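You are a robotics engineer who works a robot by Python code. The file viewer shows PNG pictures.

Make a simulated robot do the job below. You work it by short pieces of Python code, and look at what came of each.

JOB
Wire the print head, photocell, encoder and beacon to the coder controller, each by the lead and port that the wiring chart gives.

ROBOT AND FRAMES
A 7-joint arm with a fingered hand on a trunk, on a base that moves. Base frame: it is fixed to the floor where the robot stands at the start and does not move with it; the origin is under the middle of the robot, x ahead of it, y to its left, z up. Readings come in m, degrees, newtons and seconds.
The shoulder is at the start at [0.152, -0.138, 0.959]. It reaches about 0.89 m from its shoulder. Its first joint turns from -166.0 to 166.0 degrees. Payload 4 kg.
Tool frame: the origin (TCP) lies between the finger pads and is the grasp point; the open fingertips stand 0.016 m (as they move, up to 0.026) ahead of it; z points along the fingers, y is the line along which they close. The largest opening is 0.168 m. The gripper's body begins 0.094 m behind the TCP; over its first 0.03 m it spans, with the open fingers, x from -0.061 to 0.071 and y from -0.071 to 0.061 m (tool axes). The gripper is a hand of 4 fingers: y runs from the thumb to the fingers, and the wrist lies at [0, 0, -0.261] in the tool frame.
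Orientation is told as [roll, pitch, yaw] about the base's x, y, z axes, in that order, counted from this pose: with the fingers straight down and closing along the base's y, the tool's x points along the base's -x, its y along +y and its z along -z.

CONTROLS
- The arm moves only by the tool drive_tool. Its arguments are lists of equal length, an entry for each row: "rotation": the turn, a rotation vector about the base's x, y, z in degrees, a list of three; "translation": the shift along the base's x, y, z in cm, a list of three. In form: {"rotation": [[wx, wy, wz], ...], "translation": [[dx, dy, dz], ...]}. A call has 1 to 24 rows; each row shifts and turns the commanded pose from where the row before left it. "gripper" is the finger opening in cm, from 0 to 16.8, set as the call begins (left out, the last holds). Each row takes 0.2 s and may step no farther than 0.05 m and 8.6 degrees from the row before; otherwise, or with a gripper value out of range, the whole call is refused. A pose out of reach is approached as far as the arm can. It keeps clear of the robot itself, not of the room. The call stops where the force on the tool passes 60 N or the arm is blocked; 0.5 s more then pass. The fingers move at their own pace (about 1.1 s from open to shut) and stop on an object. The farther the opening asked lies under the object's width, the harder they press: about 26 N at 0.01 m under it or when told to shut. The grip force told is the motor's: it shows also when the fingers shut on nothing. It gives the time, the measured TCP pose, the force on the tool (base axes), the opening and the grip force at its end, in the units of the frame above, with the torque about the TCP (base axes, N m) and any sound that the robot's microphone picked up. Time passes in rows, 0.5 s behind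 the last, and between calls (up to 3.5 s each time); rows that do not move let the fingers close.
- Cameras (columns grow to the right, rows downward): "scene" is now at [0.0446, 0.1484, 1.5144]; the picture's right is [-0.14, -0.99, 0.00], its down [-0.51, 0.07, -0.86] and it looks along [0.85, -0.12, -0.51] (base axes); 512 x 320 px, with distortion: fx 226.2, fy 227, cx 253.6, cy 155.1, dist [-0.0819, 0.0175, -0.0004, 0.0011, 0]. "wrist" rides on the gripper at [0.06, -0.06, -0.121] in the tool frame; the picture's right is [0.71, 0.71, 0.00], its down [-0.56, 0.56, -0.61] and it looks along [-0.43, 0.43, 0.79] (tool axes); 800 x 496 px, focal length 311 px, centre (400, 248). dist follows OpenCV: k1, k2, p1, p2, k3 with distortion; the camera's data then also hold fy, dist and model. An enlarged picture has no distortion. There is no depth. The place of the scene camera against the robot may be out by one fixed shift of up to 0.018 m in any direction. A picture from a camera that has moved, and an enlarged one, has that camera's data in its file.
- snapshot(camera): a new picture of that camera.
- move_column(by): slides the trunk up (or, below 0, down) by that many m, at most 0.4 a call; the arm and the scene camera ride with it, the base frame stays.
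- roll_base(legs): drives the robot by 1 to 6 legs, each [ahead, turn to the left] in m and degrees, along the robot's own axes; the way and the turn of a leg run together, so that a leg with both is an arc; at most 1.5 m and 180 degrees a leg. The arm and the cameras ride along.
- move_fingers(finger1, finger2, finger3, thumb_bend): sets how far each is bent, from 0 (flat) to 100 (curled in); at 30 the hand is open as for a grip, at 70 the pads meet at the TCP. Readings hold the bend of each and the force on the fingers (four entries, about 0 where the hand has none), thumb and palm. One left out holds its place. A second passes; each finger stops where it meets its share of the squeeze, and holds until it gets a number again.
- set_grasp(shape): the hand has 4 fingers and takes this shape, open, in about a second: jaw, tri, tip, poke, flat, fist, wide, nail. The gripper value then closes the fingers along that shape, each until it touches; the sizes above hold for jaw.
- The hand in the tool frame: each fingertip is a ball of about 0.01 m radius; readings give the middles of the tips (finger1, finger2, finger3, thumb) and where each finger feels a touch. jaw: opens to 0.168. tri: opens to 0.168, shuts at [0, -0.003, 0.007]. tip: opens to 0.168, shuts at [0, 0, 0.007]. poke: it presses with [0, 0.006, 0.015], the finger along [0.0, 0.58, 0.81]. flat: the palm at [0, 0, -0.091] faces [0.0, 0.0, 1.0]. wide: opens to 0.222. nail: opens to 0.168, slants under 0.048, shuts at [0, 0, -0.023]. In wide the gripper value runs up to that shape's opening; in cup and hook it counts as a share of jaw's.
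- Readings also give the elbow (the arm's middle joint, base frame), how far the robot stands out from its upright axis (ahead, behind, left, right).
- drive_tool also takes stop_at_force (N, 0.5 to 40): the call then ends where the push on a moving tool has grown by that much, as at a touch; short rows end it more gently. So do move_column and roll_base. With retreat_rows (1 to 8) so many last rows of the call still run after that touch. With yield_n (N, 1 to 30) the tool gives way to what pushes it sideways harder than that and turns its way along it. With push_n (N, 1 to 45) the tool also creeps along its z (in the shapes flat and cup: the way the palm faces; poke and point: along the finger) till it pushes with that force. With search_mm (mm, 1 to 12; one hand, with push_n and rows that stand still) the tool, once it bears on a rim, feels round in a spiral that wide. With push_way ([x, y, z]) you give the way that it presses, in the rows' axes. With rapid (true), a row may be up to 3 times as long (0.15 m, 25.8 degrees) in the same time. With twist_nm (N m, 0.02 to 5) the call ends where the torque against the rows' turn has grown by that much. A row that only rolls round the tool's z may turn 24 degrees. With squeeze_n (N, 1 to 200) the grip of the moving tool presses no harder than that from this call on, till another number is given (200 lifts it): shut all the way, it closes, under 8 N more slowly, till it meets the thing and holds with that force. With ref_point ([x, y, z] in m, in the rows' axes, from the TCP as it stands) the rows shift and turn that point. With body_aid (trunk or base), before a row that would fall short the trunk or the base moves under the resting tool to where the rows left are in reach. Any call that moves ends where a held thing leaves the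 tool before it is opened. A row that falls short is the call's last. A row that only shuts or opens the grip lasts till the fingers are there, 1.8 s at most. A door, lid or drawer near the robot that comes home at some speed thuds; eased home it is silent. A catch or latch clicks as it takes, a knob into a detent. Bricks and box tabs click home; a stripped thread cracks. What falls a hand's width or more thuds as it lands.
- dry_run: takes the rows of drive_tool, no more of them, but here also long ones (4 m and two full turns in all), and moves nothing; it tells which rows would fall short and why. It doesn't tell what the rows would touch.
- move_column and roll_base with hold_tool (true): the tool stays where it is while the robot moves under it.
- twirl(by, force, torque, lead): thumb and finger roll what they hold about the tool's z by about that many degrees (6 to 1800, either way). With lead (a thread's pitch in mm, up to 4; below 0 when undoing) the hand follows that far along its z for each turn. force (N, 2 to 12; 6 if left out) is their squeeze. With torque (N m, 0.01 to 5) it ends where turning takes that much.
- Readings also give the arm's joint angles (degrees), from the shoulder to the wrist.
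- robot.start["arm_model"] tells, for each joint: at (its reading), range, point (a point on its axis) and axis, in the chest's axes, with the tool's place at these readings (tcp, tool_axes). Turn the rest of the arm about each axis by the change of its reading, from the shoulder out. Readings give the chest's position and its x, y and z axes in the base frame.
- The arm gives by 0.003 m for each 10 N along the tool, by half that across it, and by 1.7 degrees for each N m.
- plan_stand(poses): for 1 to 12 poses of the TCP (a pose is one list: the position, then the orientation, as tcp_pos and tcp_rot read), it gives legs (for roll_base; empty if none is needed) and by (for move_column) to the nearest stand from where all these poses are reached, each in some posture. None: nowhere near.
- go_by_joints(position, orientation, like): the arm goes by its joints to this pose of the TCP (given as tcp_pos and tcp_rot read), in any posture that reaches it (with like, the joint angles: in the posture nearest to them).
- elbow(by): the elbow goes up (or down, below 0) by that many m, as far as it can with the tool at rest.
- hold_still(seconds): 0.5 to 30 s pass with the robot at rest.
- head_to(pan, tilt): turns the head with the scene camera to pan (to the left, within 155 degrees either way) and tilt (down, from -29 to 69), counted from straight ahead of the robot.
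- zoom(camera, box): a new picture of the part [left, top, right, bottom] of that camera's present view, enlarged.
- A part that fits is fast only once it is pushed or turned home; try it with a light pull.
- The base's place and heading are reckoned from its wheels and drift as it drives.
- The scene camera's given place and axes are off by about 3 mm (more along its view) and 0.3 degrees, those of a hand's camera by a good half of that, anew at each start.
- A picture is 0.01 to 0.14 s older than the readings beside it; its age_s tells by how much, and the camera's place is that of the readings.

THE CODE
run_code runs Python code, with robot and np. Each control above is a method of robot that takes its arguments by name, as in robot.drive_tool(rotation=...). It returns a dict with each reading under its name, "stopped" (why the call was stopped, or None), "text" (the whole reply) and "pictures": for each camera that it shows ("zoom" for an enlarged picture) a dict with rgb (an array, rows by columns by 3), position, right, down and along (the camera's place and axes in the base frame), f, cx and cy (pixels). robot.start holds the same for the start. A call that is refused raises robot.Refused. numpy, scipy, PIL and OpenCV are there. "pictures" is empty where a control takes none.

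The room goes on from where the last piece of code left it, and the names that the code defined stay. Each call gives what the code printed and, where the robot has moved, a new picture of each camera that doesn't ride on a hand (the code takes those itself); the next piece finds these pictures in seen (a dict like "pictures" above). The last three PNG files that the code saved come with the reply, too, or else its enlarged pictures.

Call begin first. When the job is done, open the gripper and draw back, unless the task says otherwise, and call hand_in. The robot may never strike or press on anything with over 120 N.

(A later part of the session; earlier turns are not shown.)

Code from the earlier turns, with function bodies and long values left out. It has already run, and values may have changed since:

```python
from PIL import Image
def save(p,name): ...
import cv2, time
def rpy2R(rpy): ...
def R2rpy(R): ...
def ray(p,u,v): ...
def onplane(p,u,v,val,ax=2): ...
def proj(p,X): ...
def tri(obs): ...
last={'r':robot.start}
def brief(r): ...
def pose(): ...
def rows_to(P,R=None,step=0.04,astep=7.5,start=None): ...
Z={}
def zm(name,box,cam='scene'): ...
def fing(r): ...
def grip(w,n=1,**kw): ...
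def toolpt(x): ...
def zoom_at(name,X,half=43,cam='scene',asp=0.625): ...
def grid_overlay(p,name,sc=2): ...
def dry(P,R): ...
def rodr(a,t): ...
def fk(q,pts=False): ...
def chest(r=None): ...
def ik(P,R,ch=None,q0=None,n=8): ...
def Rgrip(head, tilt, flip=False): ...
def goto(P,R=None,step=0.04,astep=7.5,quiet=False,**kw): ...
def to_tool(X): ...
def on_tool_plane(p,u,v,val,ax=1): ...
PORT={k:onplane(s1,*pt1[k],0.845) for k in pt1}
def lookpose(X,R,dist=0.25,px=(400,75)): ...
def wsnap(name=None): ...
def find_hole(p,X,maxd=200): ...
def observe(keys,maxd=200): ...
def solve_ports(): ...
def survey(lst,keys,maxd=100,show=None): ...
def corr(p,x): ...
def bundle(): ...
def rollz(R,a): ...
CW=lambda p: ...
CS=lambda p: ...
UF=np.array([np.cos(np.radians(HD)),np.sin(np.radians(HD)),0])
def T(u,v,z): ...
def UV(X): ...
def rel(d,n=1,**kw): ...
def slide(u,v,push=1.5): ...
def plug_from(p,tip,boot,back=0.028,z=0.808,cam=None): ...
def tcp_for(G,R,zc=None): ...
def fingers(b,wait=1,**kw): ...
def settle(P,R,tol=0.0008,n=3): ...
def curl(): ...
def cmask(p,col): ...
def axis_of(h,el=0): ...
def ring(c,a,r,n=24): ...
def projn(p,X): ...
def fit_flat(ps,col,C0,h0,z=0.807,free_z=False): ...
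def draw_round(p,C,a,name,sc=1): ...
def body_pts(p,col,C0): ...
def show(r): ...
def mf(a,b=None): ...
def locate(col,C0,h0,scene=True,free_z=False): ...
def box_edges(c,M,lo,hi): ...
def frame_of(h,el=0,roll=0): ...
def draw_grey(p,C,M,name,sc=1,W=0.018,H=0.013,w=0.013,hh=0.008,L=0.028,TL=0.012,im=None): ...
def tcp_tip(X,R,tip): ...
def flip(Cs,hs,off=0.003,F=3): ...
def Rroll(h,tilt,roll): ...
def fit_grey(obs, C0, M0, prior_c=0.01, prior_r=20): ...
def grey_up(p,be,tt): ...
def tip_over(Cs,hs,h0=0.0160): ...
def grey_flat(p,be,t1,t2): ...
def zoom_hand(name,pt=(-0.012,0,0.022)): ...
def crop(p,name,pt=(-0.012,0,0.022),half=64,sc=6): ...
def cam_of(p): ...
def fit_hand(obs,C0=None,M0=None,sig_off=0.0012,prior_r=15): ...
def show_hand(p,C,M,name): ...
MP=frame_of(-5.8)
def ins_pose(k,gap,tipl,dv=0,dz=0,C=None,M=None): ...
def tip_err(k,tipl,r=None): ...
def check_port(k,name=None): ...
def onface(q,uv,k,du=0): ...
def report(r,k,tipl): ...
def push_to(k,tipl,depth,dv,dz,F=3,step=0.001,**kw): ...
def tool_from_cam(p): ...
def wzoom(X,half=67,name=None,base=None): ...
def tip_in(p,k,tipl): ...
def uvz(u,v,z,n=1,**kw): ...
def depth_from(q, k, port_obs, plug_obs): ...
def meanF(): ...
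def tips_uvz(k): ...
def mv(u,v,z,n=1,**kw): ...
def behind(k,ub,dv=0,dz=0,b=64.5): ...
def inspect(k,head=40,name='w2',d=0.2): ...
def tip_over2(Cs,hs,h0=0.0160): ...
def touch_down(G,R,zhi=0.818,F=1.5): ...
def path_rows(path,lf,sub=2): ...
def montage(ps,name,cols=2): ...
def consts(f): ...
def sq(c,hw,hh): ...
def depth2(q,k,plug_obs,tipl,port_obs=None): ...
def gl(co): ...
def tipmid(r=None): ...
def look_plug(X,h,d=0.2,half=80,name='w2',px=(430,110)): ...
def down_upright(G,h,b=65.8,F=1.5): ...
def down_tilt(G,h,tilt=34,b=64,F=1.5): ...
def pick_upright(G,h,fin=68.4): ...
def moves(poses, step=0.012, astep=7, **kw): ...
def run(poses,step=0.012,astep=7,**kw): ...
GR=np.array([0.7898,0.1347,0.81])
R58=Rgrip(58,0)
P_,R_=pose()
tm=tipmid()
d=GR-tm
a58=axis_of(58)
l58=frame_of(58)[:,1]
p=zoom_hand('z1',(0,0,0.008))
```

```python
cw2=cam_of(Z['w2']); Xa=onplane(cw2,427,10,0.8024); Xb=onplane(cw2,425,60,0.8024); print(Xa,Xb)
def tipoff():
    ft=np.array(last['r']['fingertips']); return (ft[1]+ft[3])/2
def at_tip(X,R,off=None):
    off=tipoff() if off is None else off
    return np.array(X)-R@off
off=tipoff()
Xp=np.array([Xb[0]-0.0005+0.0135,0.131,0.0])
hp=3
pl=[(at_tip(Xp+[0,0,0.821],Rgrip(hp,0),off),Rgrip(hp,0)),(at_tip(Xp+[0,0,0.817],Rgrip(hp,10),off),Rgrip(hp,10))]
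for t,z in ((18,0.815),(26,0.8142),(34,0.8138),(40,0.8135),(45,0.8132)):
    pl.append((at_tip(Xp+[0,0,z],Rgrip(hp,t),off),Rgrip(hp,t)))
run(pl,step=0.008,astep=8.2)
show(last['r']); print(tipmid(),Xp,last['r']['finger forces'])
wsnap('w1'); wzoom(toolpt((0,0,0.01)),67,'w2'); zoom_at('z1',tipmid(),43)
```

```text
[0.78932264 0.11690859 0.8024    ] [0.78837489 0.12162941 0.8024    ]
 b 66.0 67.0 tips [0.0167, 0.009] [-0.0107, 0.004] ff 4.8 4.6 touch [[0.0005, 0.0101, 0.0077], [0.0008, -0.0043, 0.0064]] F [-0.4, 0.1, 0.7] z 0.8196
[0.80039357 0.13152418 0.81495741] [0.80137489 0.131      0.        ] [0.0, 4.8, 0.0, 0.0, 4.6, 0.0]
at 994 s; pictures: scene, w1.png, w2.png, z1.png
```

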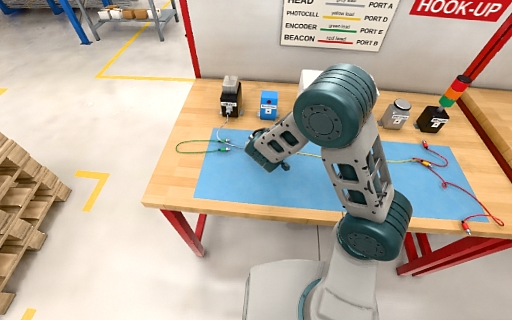

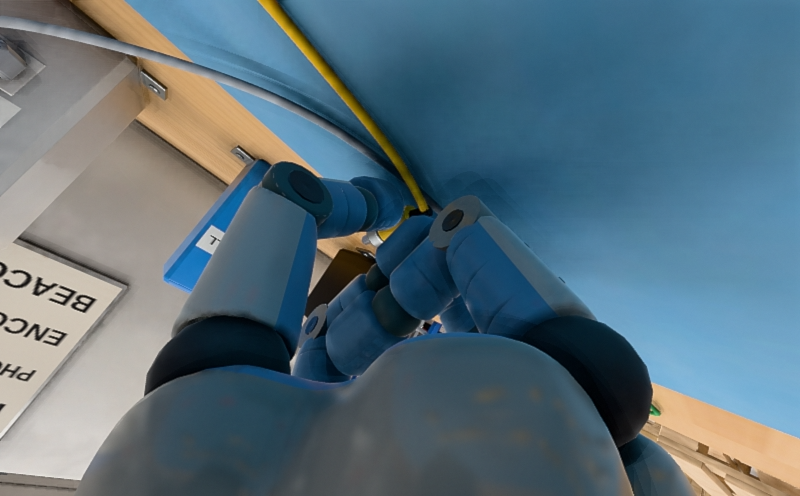

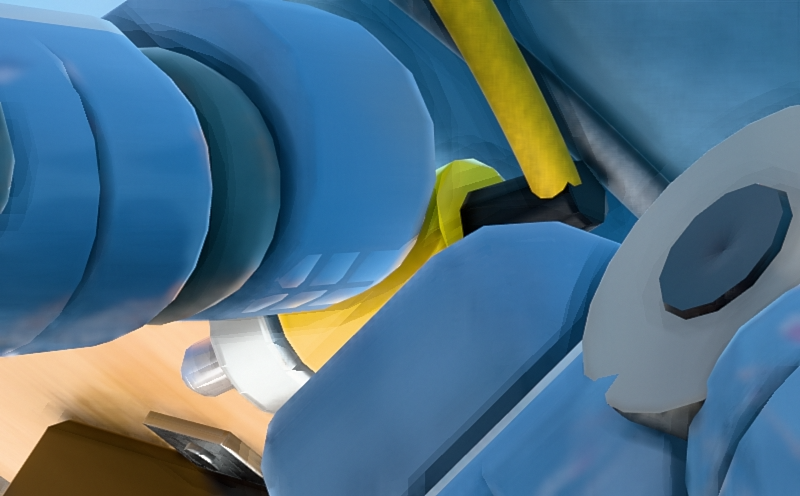

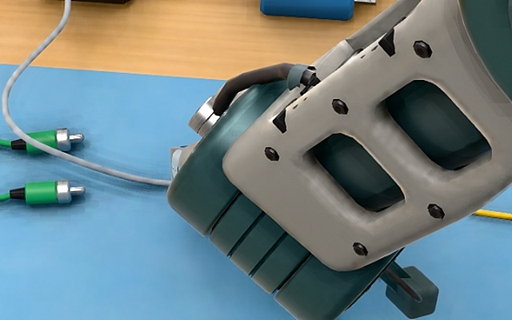

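```python
from scipy.optimize import least_squares
def fit_rh(p,obs,ymid=None,C0=None,verbose=True,yaw_sd=6):
    # obs: [(uv, s)] points on the plug's axis, s along from the body's centre. Returns C, M in the tool frame
    cq=cam_of(p); P_,R_=p['tcp']
    ft=np.array(last['r']['fingertips']); mid=(ft[1]+ft[3])/2
    ymid=mid[1] if ymid is None else ymid
    def mk(x):
        th,ya=x[3],x[4]
        a=np.array([-np.cos(th)*np.cos(ya),np.sin(ya),np.sin(th)*np.cos(ya)]); return x[:3],a
    def f(x):
        C,a=mk(x); res=[]
        for uv,s in obs:
            X=P_+R_@(C+s*a); px=cq['f']/((X-cq['position'])@cq['along'])*0.001
            res+=list((np.array(proj(cq,X))-uv)/px/0.3)
        s0=(mid-C)@a; Q=C+s0*a
        res+=[(Q[1]-ymid)/0.0007,np.degrees(x[4])/yaw_sd,np.linalg.norm((Q-mid)[[0,2]])/0.004]
        return np.array(res)
    o=least_squares(f,np.array([0,0,0.009,0.5,0]),x_scale=[1e-3]*3+[0.02]*2)
    C,a=mk(o.x); s0=(mid-C)@a; Q=C+s0*a
    yv=np.array([0,1.,0]); yv=yv-a*(a@yv); yv/=np.linalg.norm(yv); zv=np.cross(a,yv)
    if verbose: print('res',o.fun.round(1),'C',C.round(4),'rel pitch %.1f yaw %.1f pinch at %.1f mm, tips above axis %.1f mm'%(np.degrees(o.x[3]),np.degrees(o.x[4]),s0*1000,(mid-Q)@zv*1000))
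    return C,np.c_[a,yv,zv]
def show_rh(p,C,M,name='o1.png'):
    P_,R_=p['tcp']; draw_round(p,P_+R_@C,R_@M[:,0],name)
C_,M_=fit_rh(Z['w2'],[((208,366),0.0245),((585,196),-0.020)])
show_rh(Z['w2'],C_,M_)
```

```text
res [ 0.1  0.  -0.1  0.  -0.1 -0.9  0.2] C [-0.0031  0.0026  0.0082] rel pitch 17.1 yaw -5.5 pinch at -3.5 mm, tips above axis 0.7 mm
at 994 s; pictures: o1.png
```

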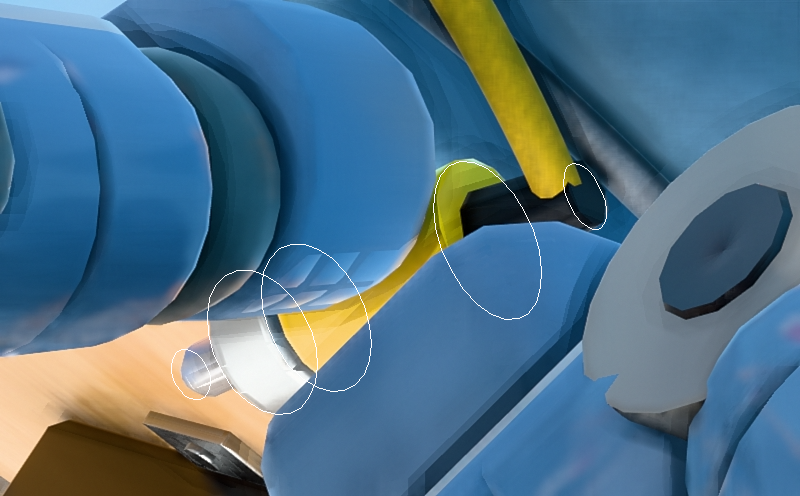

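```python
cw2=cam_of(Z['w2']); cw=cam_of(Z['w1'])
tm=tipmid(); print(tm, Z['w2']['tcp'][0],pose()[0])
for uv in [(545,80),(600,145),(650,190)]: print(onplane(cw2,*uv,0.8024).round(4))
for uv in [(300,108),(350,138),(380,163)]: print(onplane(cw,*uv,0.8024).round(4))
P_,R_=Z['w2']['tcp']; print('boot end',P_+R_@(C_-0.02*M_[:,0]))
```

```text
[0.80039357 0.13152418 0.81495741] [0.79577911 0.12962097 0.82012811] [0.796  0.1283 0.8196]
[0.7859 0.1249 0.8024]
[0.7871 0.133  0.8024]
[0.7865 0.1389 0.8024]
[0.8119 0.0645 0.8024]
[0.7986 0.0867 0.8024]
[0.7956 0.1034 0.8024]
boot end [0.7859063  0.13353793 0.80717724]
at 994 s; pictures: none, as the robot has not moved
```

```python
off=tipoff()
Xp=np.array([0.7868+0.0112,0.1315,0])
run([(at_tip(Xp+[0.001,0,0.8185],Rgrip(hp,32),off),Rgrip(hp,32)),(at_tip(Xp+[0,0,0.817],Rgrip(hp,28),off),Rgrip(hp,28))],step=0.008,astep=8)
tm=tipmid(); d=Xp-tm; d[2]=-0.008; print(tm)
rel(d,8,stop_at_force=2.5); show(last['r']); tm=tipmid(); print(tm)
wsnap('w1'); wzoom(toolpt((0,0,0.01)),67,'w3')
def tilt_by(dt,dz=0,n=3,**kw):
    P_,R_=pose(); ax=-R_[:,1]; ref=R_@tipoff()
    r=robot.drive_tool(rotation=[list(map(float,ax*dt/n))]*n,translation=[[0,0,dz*100/n]]*n,ref_point=list(map(float,ref)),**kw); last['r']=r; brief(r); return r
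tilt_by(21,-0.0004,4)
show(last['r']); print(tipmid(),last['r']['finger forces'])
wsnap('w1'); wzoom(toolpt((0,0,0.01)),67,'w2')
```

```text
[0.79747006 0.13242571 0.81673414]
t 997.4 pos [0.7958, 0.1277, 0.8197] rot [-0.1, -28.5, 2.9] F [-0.8, 0.8, 2.2] M [0.0, 0.01, -0.03] w 0.056 gf 3.3 stop stopped in row 6: the force on the tool changed by as much as was asked; the commanded pose now lies on the row's line, as far along as the tool got
 b 68.0 68.0 tips [0.0127, 0.0072] [-0.0166, 0.0087] ff 2.3 4.0 touch [[0.0002, 0.0053, 0.0081], [0.0029, -0.0121, 0.0143]] F [-0.8, 0.8, 2.2] z 0.8197
[0.79986182 0.12593937 0.81281184]
t 1000.9 pos [0.7933, 0.1288, 0.8188] rot [-0.1, -48.8, 3.0] F [-0.1, -0.5, 1.6] M [-0.02, -0.01, -0.02] w 0.0515 gf 6.0 stop None
 b 67.0 67.0 tips [0.0149, 0.0086] [-0.0128, 0.0039] ff 6.2 6.6 touch [[0.0009, 0.0082, 0.0082], [0.0001, -0.0052, 0.0065]] F [-0.1, -0.5, 1.6] z 0.8188
[0.79781158 0.13007696 0.81453151] [0.0, 6.2, 0.0, 0.0, 6.6, 0.0]
at 1001 s; pictures: scene, w3.png, w1.png, w2.png
```

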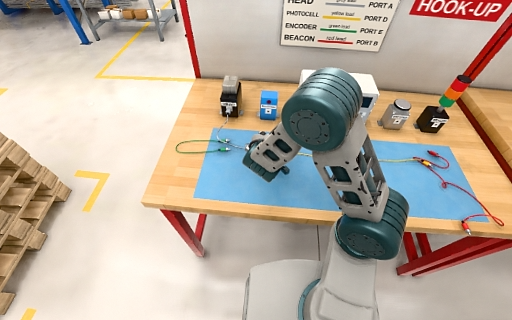

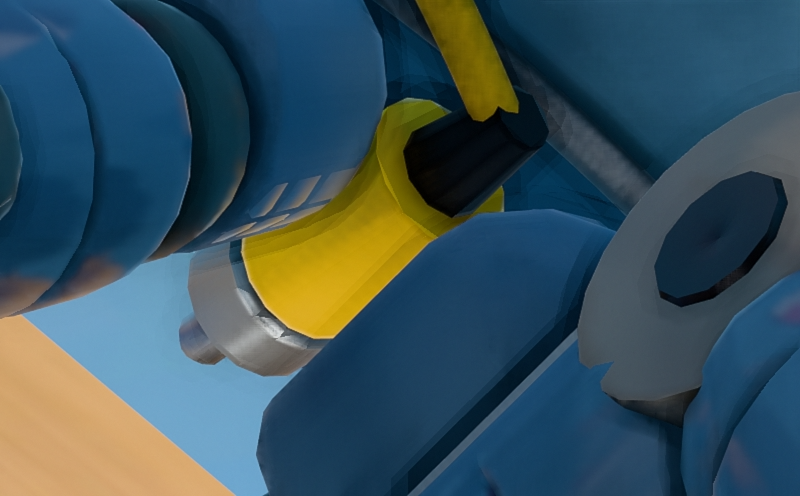

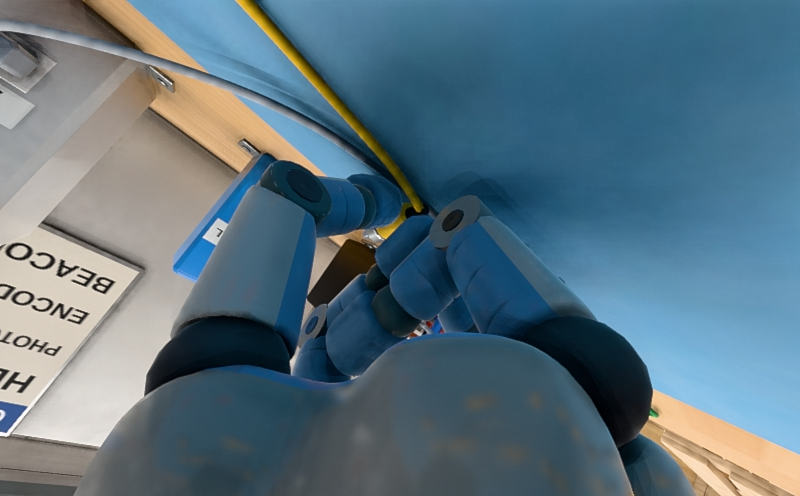

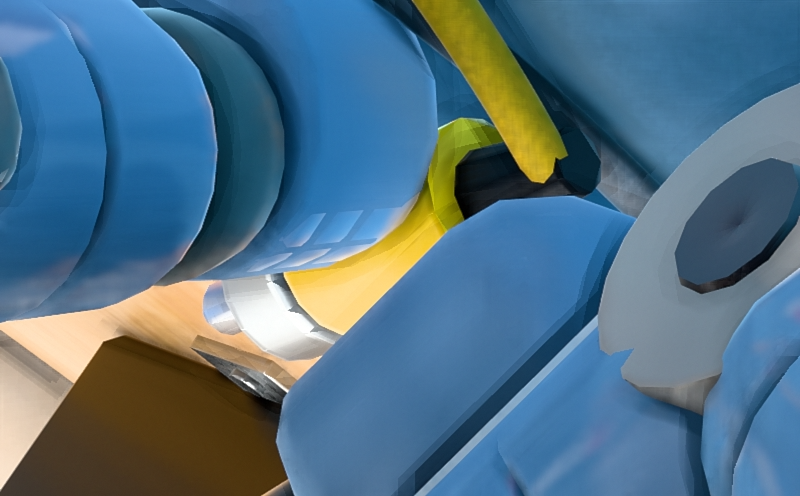

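```python
C_,M_=fit_rh(Z['w2'],[((229,306),0.0245),((577,160),-0.020)],yaw_sd=3)
show_rh(Z['w2'],C_,M_)
P_,R_=Z['w2']['tcp']; print('boot end',P_+R_@(C_-0.02*M_[:,0]), 'tip',P_+R_@(C_+0.027*M_[:,0]))
cw2=cam_of(Z['w2'])
for uv in [(600,160),(635,195)]: print(onplane(cw2,*uv,0.8024).round(4))
```

```text
res [ 0.2  0.1 -0.1 -0.  -0.2 -1.   0.4] C [-0.0026  0.0007  0.009 ] rel pitch 23.4 yaw -3.1 pinch at -3.7 mm, tips above axis 1.4 mm
boot end [0.78301752 0.13120835 0.80427862] tip [0.8254821  0.1309221  0.82442005]
[0.7843 0.1338 0.8024]
[0.7845 0.1384 0.8024]
at 1001 s; pictures: o1.png
```

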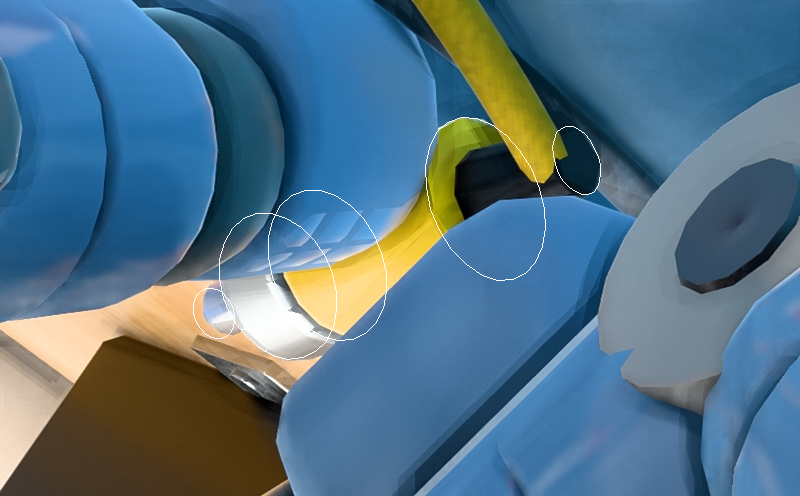

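```python
CH,MH=C_.copy(),M_.copy(); KP='P'; TIPL=0.027
def pose_tip(k,gap,tilt,dv=0,dz=0):
    Rt=Rgrip(-5.8,tilt); a=Rt@MH[:,0]; e=np.degrees(np.arctan2(a[1],a[0]))+5.8
    Rt=Rgrip(-5.8-e,tilt)
    X=PORT[k]+MP@np.array([-gap,dv,dz])
    return X-Rt@(CH+TIPL*MH[:,0]),Rt
Pp,Rp=pose_tip('P',0.005,36)
P_,R_=pose()
run([(P_+np.array([0.002,0,0.012]),R_),(Pp-0.03*UF,Rp),(Pp,Rp)],step=0.018)
show(last['r'])
def port_view(k,name='w3',half=67):
    wsnap('w1'); q=wzoom(PORT[k]-0.012*UF,half,name)
    q=Z[name]; show_rh(q,CH,MH,'o1.png')
    im=np.array(Image.open('o1.png').convert('RGB')); cq_=cam_of(q)
    cv2.polylines(im,[np.array([proj(cq_,PORT[k]+MP@np.array([0,a_*0.012,b_*0.012])) for a_,b_ in((1,1),(1,-1),(-1,-1),(-1,1))]).astype(np.int32)],True,(255,255,0))
    cv2.polylines(im,[np.array([proj(cq_,PORT[k]+MP@np.array([0,0.00325*np.cos(t),0.00325*np.sin(t)])) for t in np.linspace(0,6.28,20)]).astype(np.int32)],True,(255,0,0))
    Image.fromarray(im).save('o1.png')
    print('tip',tip_in(q,k,TIPL).round(1))
port_view('P')
```

```text
b 67.0 67.0 tips [0.0149, 0.0086] [-0.0115, 0.0052] ff 6.0 6.1 touch [[0.0017, 0.0078, 0.0096], [-0.0001, -0.0055, 0.0073]] F [1.3, -0.9, 0.1] z 0.8484
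tip [-5.  -0.3 -0.9]
at 1004 s; pictures: scene, w1.png, w3.png, o1.png
```

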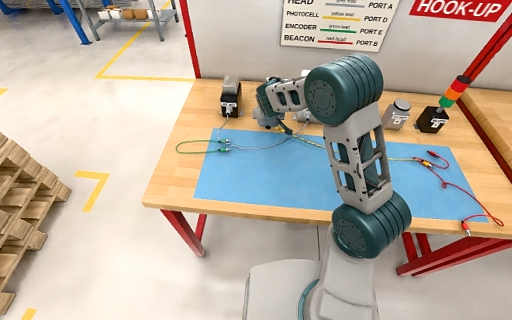

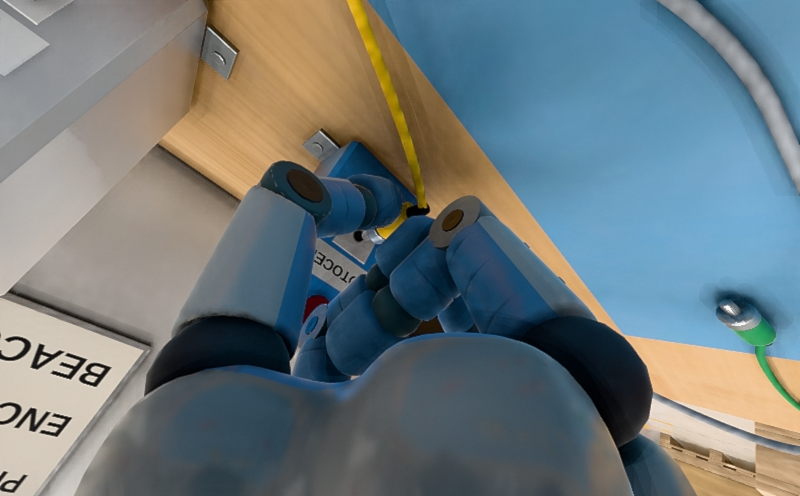

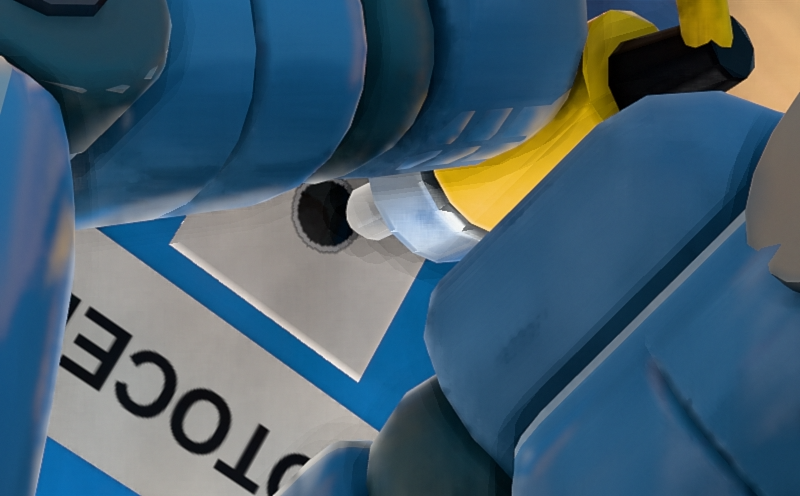

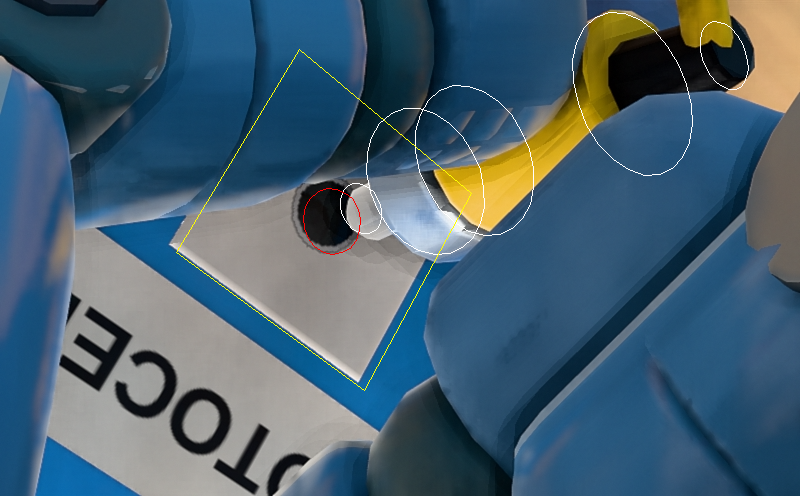

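```python
uvz(3,-1.1,0.4,2)
uvz(6,0,0,6,stop_at_force=2.5)
show(last['r'])
port_view('P')
```

```text
tip(u,v,z) [-3.7 -0.7 -1.4] F(u,v,z) [-0.4  0.3  0.4] ff [0.0, 6.1, 0.0, 0.1, 6.0, 0.0] tips [0.0004, 0.0149, 0.0086] [-0.0007, -0.0115, 0.0052] | None []
tip(u,v,z) [ 0.9 -1.  -0.2] F(u,v,z) [-1.1  0.1 -0.7] ff [0.1, 6.3, 0.0, 0.0, 6.1, 0.0] tips [0.0008, 0.016, 0.0082] [-0.0007, -0.0115, 0.0052] | stopped in row 6: the force on the tool changed by as much as was asked; the commanded pose now lies on the row's line, as far along as the tool got []
 b 67.0 67.0 tips [0.016, 0.0082] [-0.0115, 0.0052] ff 6.3 6.1 touch [[0.0014, 0.0084, 0.0096], [0.0008, -0.0053, 0.0067]] F [-1.1, 0.2, -0.7] z 0.8495
tip [ 0.9 -1.8 -0.4]
at 1006 s; pictures: scene, w1.png, w3.png, o1.png
```

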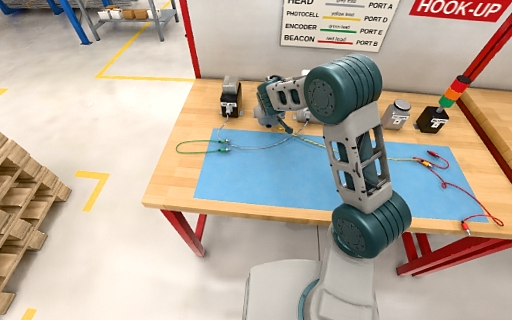

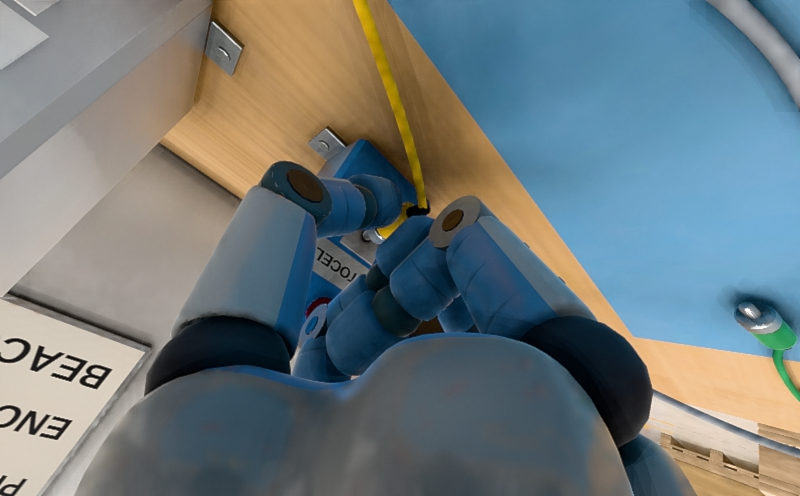

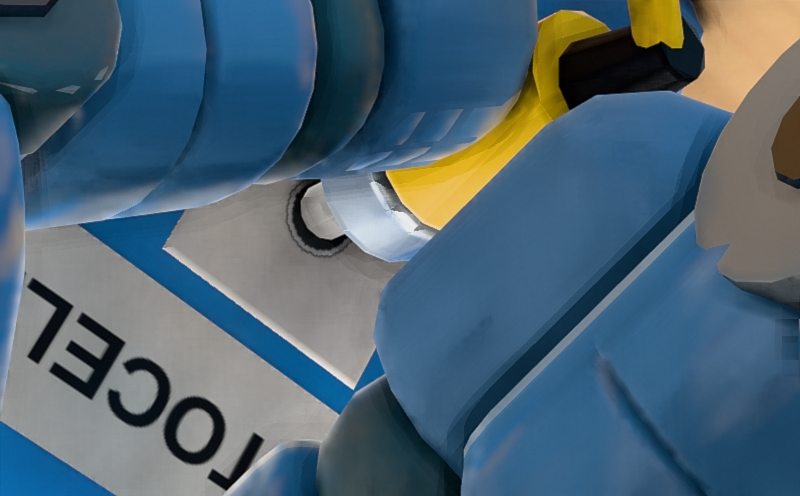

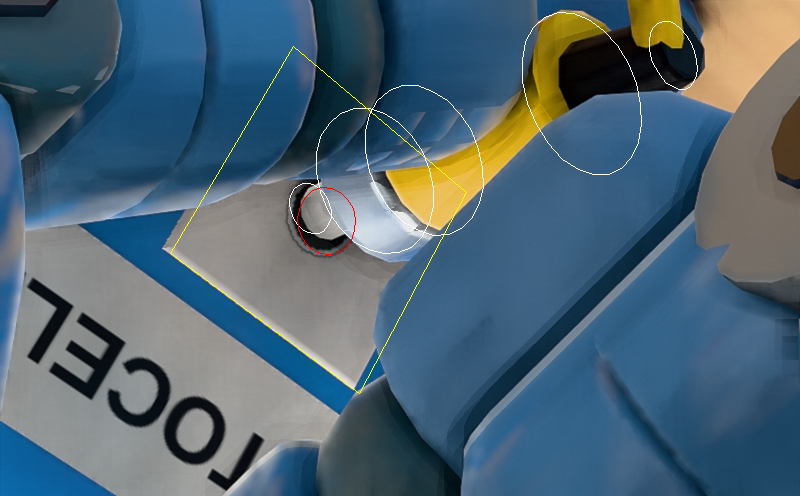

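```python
uvz(-0.3,1.0,0,2)
uvz(4,0,0,4,stop_at_force=2.5)
show(last['r'])
port_view('P')
```

```text
tip(u,v,z) [ 0.8 -0.5 -1.2] F(u,v,z) [-1.4 -0.4  0.5] ff [0.1, 6.0, 0.1, 0.1, 6.4, 0.0] tips [-0.0002, 0.0149, 0.0087] [-0.0007, -0.0115, 0.0052] | None []
tip(u,v,z) [ 2.3 -0.1 -1.6] F(u,v,z) [-1.9  0.  -0.2] ff [0.0, 6.1, 0.1, 0.0, 6.6, 0.1] tips [-0.0002, 0.0149, 0.0087] [-0.0007, -0.0115, 0.0052] | stopped in row 3: the force on the tool changed by as much as was asked; the commanded pose now lies on the row's line, as far along as the tool got []
 b 67.0 67.0 tips [0.0149, 0.0087] [-0.0115, 0.0052] ff 6.1 6.6 touch [[0.0014, 0.0082, 0.0072], [-0.0001, -0.0048, 0.0069]] F [-1.9, 0.2, -0.2] z 0.8481
tip [ 0.9 -0.3 -1.7]
at 1008 s; pictures: scene, w1.png, w3.png, o1.png
```

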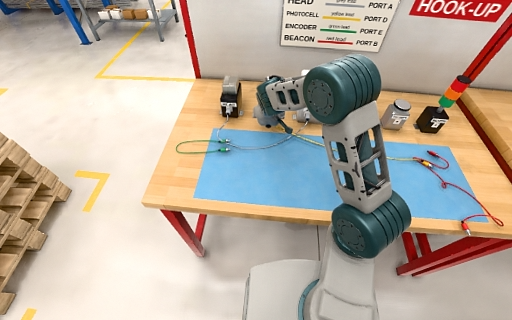

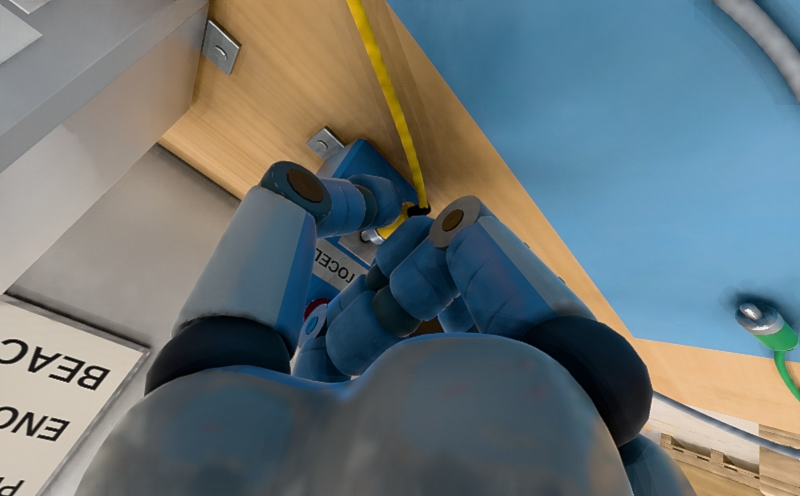

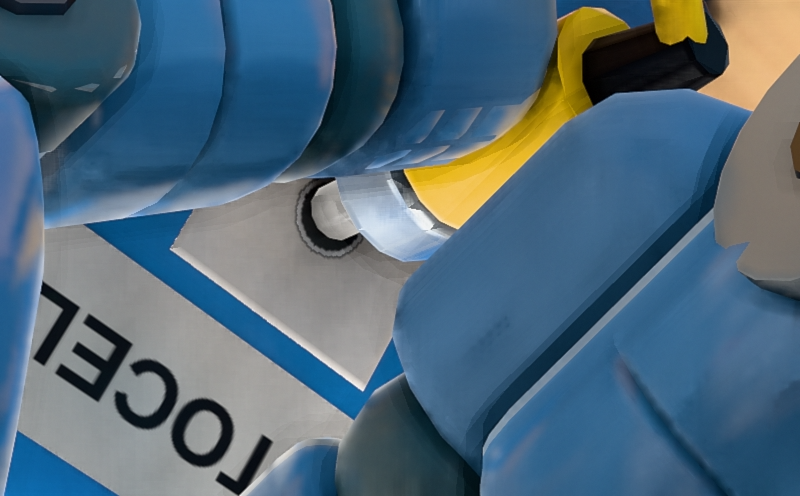

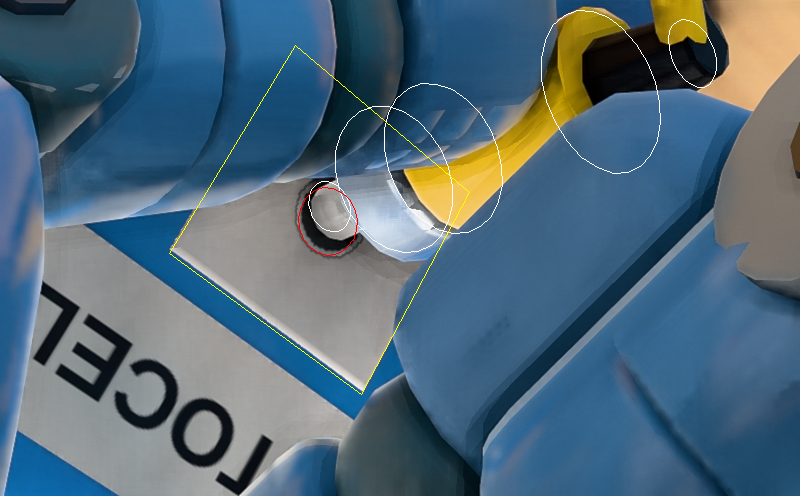

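```python
uvz(-3.5,0,0,2)
show(last['r'])
wsnap('w1'); q=wzoom(PORT['P'],33,'w3'); print(tip_in(Z['w3'],'P',TIPL).round(1))
```

```text
tip(u,v,z) [-0.5 -0.6  0.4] F(u,v,z) [-0.4  0.7 -1. ] ff [0.0, 6.1, 0.1, 0.0, 6.1, 0.1] tips [0.0002, 0.0156, 0.0084] [-0.0007, -0.0115, 0.0052] | None []
 b 67.0 67.0 tips [0.0156, 0.0084] [-0.0115, 0.0052] ff 6.1 6.1 touch [[0.0008, 0.008, 0.0073], [-0.0007, -0.0039, 0.0073]] F [-0.3, 0.7, -1.0] z 0.8501
[-0.1  0.1  0.1]
at 1009 s; pictures: scene, w1.png, w3.png
```

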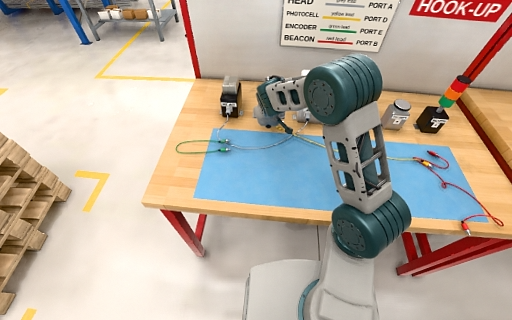

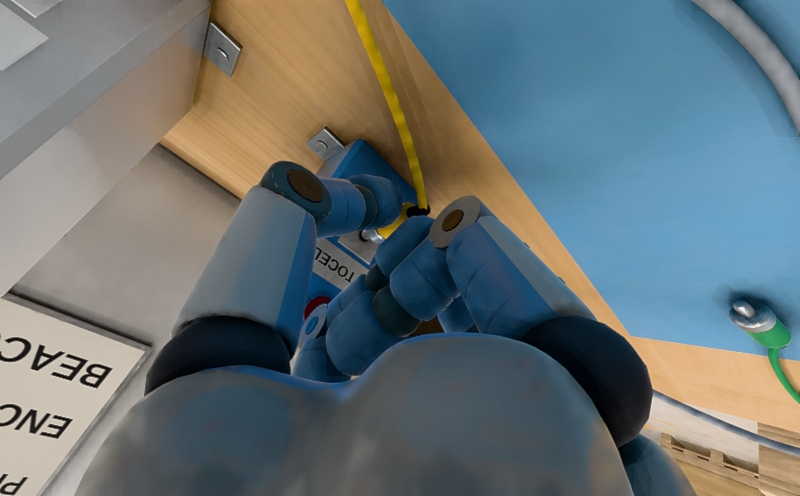

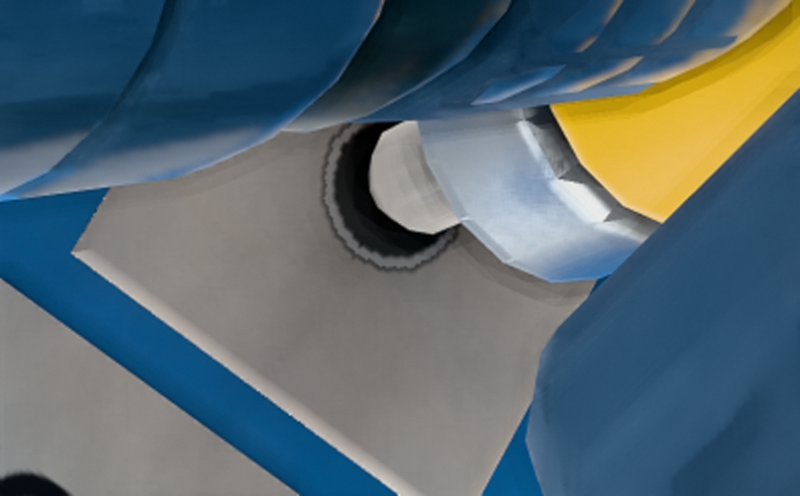

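```python
uvz(3,0,0,3,stop_at_force=2)
uvz(0,0,6,4)
uvz(3,0,0,3,stop_at_force=2.5)
show(last['r'])
port_view('P')
```

```text
tip(u,v,z) [ 0.7  0.9 -0.4] F(u,v,z) [-0.5 -0.2 -1.1] ff [0.0, 5.8, 0.0, 0.0, 6.5, 0.0] tips [0.0002, 0.0156, 0.0084] [-0.0007, -0.0115, 0.0052] | stopped in row 3: the force on the tool changed by as much as was asked; the commanded pose now lies on the row's line, as far along as the tool got []
tip(u,v,z) [-1.5 -0.2  4.8] F(u,v,z) [-0.4 -0.2  0.5] ff [0.0, 5.9, 0.0, 0.0, 5.8, 0.1] tips [0.0002, 0.0156, 0.0084] [-0.0007, -0.0115, 0.0052] | None []
tip(u,v,z) [0.7 1.  4.1] F(u,v,z) [-0.6  0.  -1.1] ff [0.0, 5.9, 0.0, 0.0, 6.1, 0.0] tips [0.0002, 0.0156, 0.0084] [-0.0007, -0.0115, 0.0052] | stopped in row 3: the force on the tool changed by as much as was asked; the commanded pose now lies on the row's line, as far along as the tool got []
 b 67.0 67.0 tips [0.0156, 0.0084] [-0.0115, 0.0052] ff 5.9 6.1 touch [[0.0008, 0.0084, 0.0083], [0.0012, -0.0042, 0.0068]] F [-0.6, 0.1, -1.1] z 0.8538
tip [1.3 1.2 5. ]
at 1013 s; pictures: scene, w1.png, w3.png, o1.png
```

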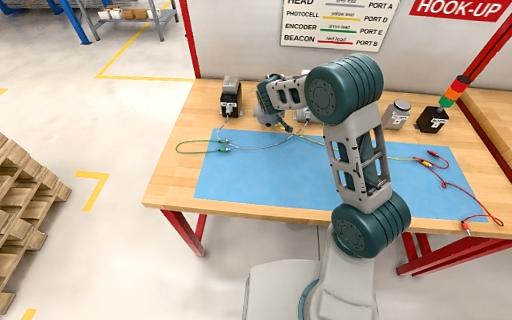

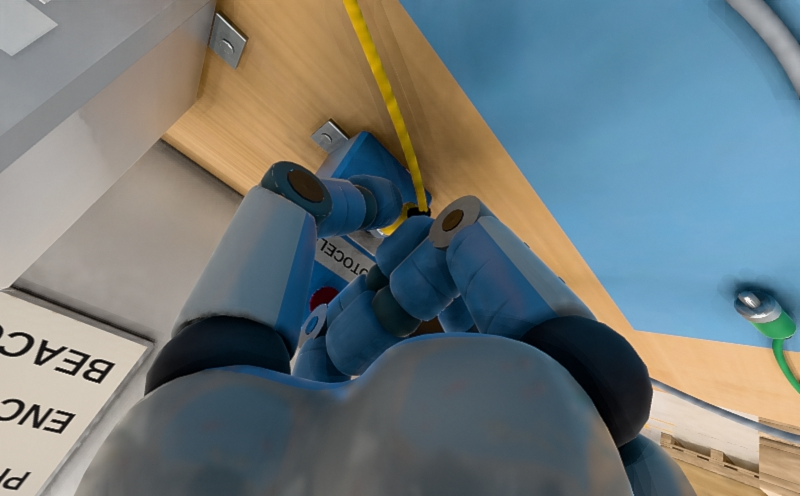

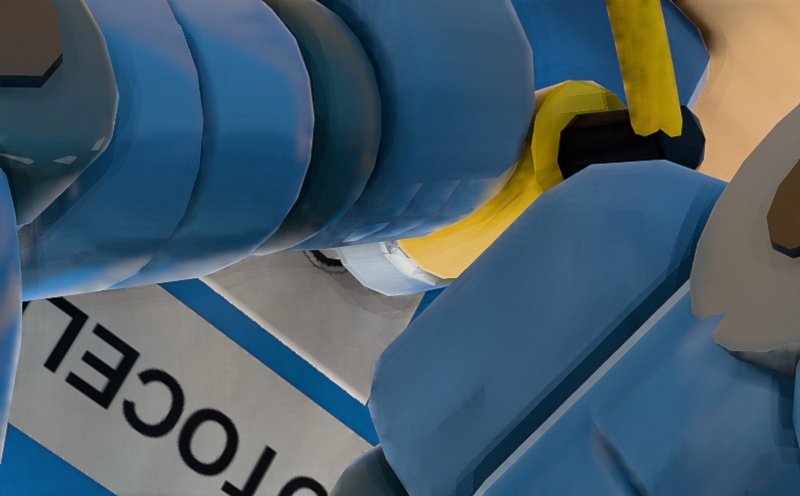

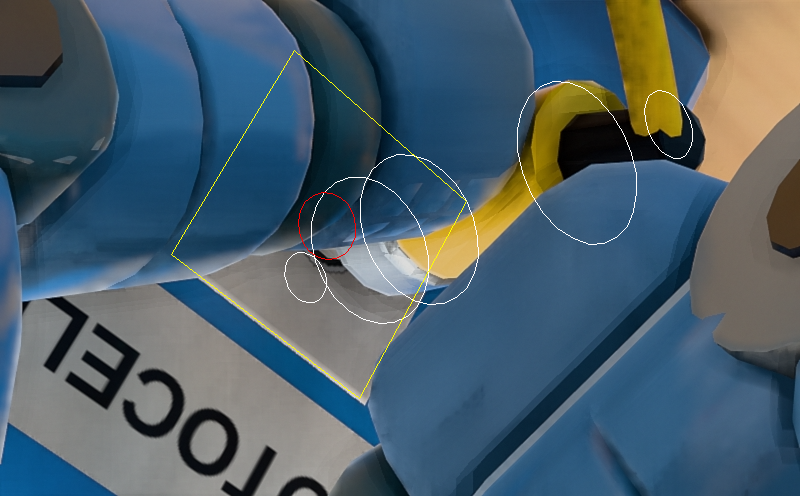

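```python
uvz(1,-0.7,1.0,2)
for i in range(5):
    uvz(1.5,0,0,1)
    F=MP.T@np.array(last['r']['force'])
    if F[0]<-4.3: break
show(last['r'])
port_view('P')
```

```text
tip(u,v,z) [ 1.3 -0.4  6.1] F(u,v,z) [-0.4  1.2 -1. ] ff [0.0, 6.0, 0.0, 0.0, 5.7, 0.1] tips [0.0002, 0.0156, 0.0084] [-0.0007, -0.0115, 0.0052] | None []
tip(u,v,z) [1.8 0.  5.6] F(u,v,z) [-4.7  0.4 -0.6] ff [0.0, 6.1, 0.1, 0.0, 6.1, 0.0] tips [0.0002, 0.0156, 0.0084] [-0.0007, -0.0115, 0.0052] | None []
 b 67.0 67.0 tips [0.0156, 0.0084] [-0.0115, 0.0052] ff 6.1 6.1 touch [[0.0012, 0.0085, 0.0078], [0.0015, -0.005, 0.0076]] F [-4.6, 0.9, -0.6] z 0.8553
tip [ 1.  -0.2  5. ]
at 1014 s; pictures: scene, w1.png, w3.png, o1.png
```

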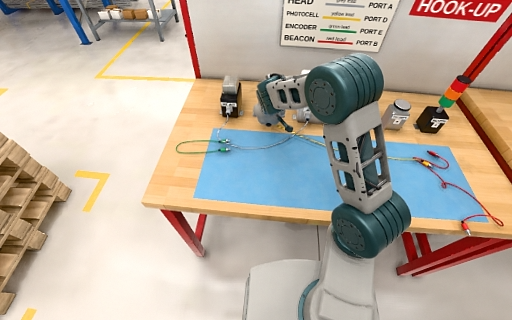

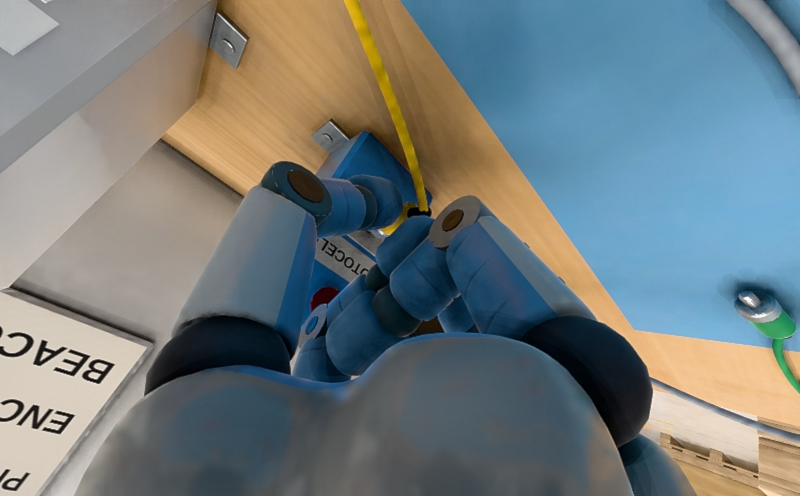

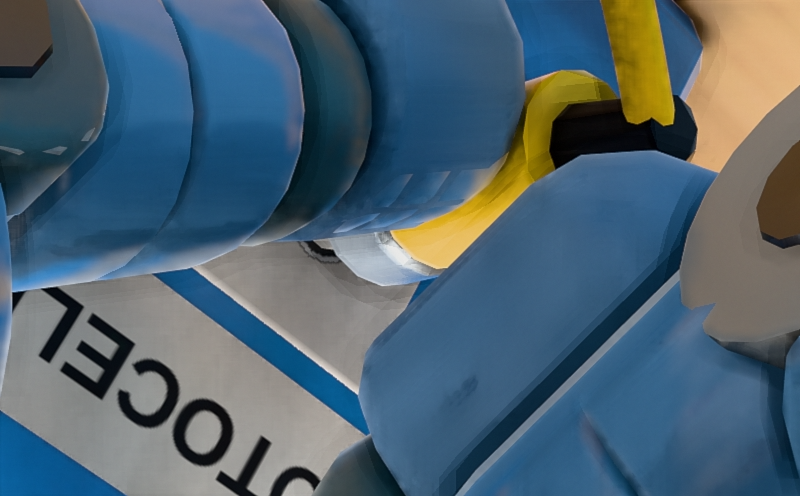

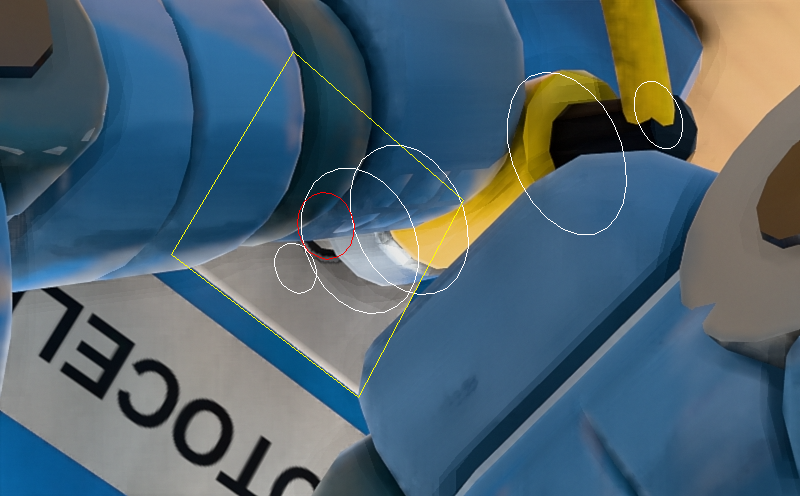

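```python
q=Z['w3']
def fit_port(q,k,obs,port_obs,verbose=True):
    # pin passes through the hole's centre; unknown depth, yaw, pitch; lateral place from the fingertips
    cq_=cam_of(q); P0=PORT[k].copy(); offs=[]
    for uv,(dv,dz) in port_obs: offs.append(MP.T@(onface(cq_,uv,k)-P0)-np.array([0,dv,dz]) if False else None)
    o=np.array(cq_['position']); offs=[]
    for uv,(dv,dz) in port_obs:
        d=ray(cq_,*uv); d=d[1] if isinstance(d,tuple) else d
        t=((P0-o)@MP[:,0])/(d@MP[:,0]); offs.append(MP.T@(o+t*d-P0)-np.array([0,dv,dz]))
    P0=P0+MP@np.mean(offs,0)
    P_,R_=q['tcp']; mid=P_+R_@tipoff()
    def mk(x):
        a=MP@np.array([np.cos(x[1])*np.cos(x[2]),np.cos(x[1])*np.sin(x[2]),np.sin(x[1])]); return P0+(x[0]-0.027)*a,a
    def f(x):
        C,a=mk(x); res=[]
        for uv,s in obs:
            X=C+s*a; px=cq_['f']/((X-o)@cq_['along'])*0.001
            res+=list((np.array(proj(cq_,X))-uv)/px/0.3)
        Q=C+((mid-C)@a)*a
        res+=[(Q-mid)@R_[:,1]/0.0008]
        return res
    r_=least_squares(f,[0.002,0,0],x_scale=[1e-3,0.02,0.02]); C,a=mk(r_.x)
    Q=C+((mid-C)@a)*a
    print('offs',np.round(np.mean(offs,0)*1000,1),'depth %.1f pitch %.1f yaw %.1f'%(r_.x[0]*1000,np.degrees(r_.x[1]),np.degrees(r_.x[2])),'pinch at %.1f, above axis %.1f'%((mid-C)@a*1000,(mid-Q)[2]*1000),np.round(r_.fun,1))
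    draw_round(q,C,a,'o1.png'); return C,a
fit_port(q,'P',[((669,127),-0.020)],[((360,392),(0.012,0.012))])
```

```text
offs [-0.  -0.1 -0.5] depth 2.4 pitch 6.5 yaw -1.9 pinch at -3.8, above axis 3.2 [-0.  0.  0.]
at 1014 s; pictures: o1.png
```

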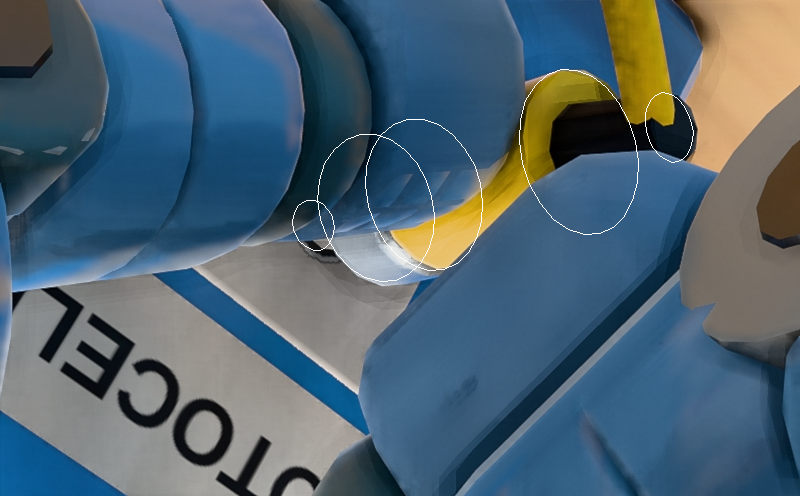

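```python
uvz(-0.7,0,3.0,2)
r=robot.move_fingers(thumb_bend=70.3); last['r']=r; show(r)
for i in range(4):
    uvz(1.3,0,0,1)
    F=MP.T@np.array(last['r']['force']); ff=last['r']['finger forces']
    if F[0]<-7.5 or min(ff[1],ff[4])<2: break
show(last['r'])
port_view('P')
```

```text
tip(u,v,z) [ 2.4 -1.3  7.1] F(u,v,z) [-2.6  0.   0. ] ff [0.0, 5.9, 0.1, 0.0, 6.0, 0.0] tips [0.0002, 0.0156, 0.0084] [-0.0007, -0.0115, 0.0052] | None []
 b 66.0 70.0 tips [0.0156, 0.0084] [-0.0109, 0.009] ff 5.8 7.4 touch [[0.0011, 0.0093, 0.0092], [-0.0003, -0.0037, 0.0108]] F [-2.9, -1.5, -0.5] z 0.8581
tip(u,v,z) [ 2.4 -1.9  8.2] F(u,v,z) [-4.6 -1.5 -0.4] ff [0.0, 6.2, 0.1, 0.1, 7.5, 0.0] tips [0.0002, 0.0156, 0.0084] [0.0004, -0.0109, 0.009] | None []
tip(u,v,z) [ 3.6 -1.1  8.9] F(u,v,z) [-5.5 -0.5  0.1] ff [0.0, 5.9, 0.0, 0.1, 7.0, 0.2] tips [0.0002, 0.0156, 0.0084] [0.0004, -0.0109, 0.009] | None []
tip(u,v,z) [ 2.8 -1.4  8.3] F(u,v,z) [-5.8 -1.2  1.4] ff [0.0, 5.4, 0.0, 0.0, 7.2, 0.0] tips [0.0002, 0.0156, 0.0084] [0.0004, -0.0109, 0.009] | None []
tip(u,v,z) [ 6.6 -1.4  9.1] F(u,v,z) [-5.1 -1.   2.5] ff [0.0, 5.4, 0.0, 0.0, 6.6, 0.0] tips [0.0001, 0.0152, 0.0083] [-0.0005, -0.0101, 0.01] | None []
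 b 67.0 70.0 tips [0.0152, 0.0083] [-0.0101, 0.01] ff 5.4 6.6 touch [[0.0019, 0.0088, 0.0109], [0.0011, -0.0039, 0.0119]] F [-5.2, -0.5, 2.5] z 0.8588
tip [ 6.7 -0.2  9.3]
at 1017 s; pictures: scene, w1.png, w3.png, o1.png
```

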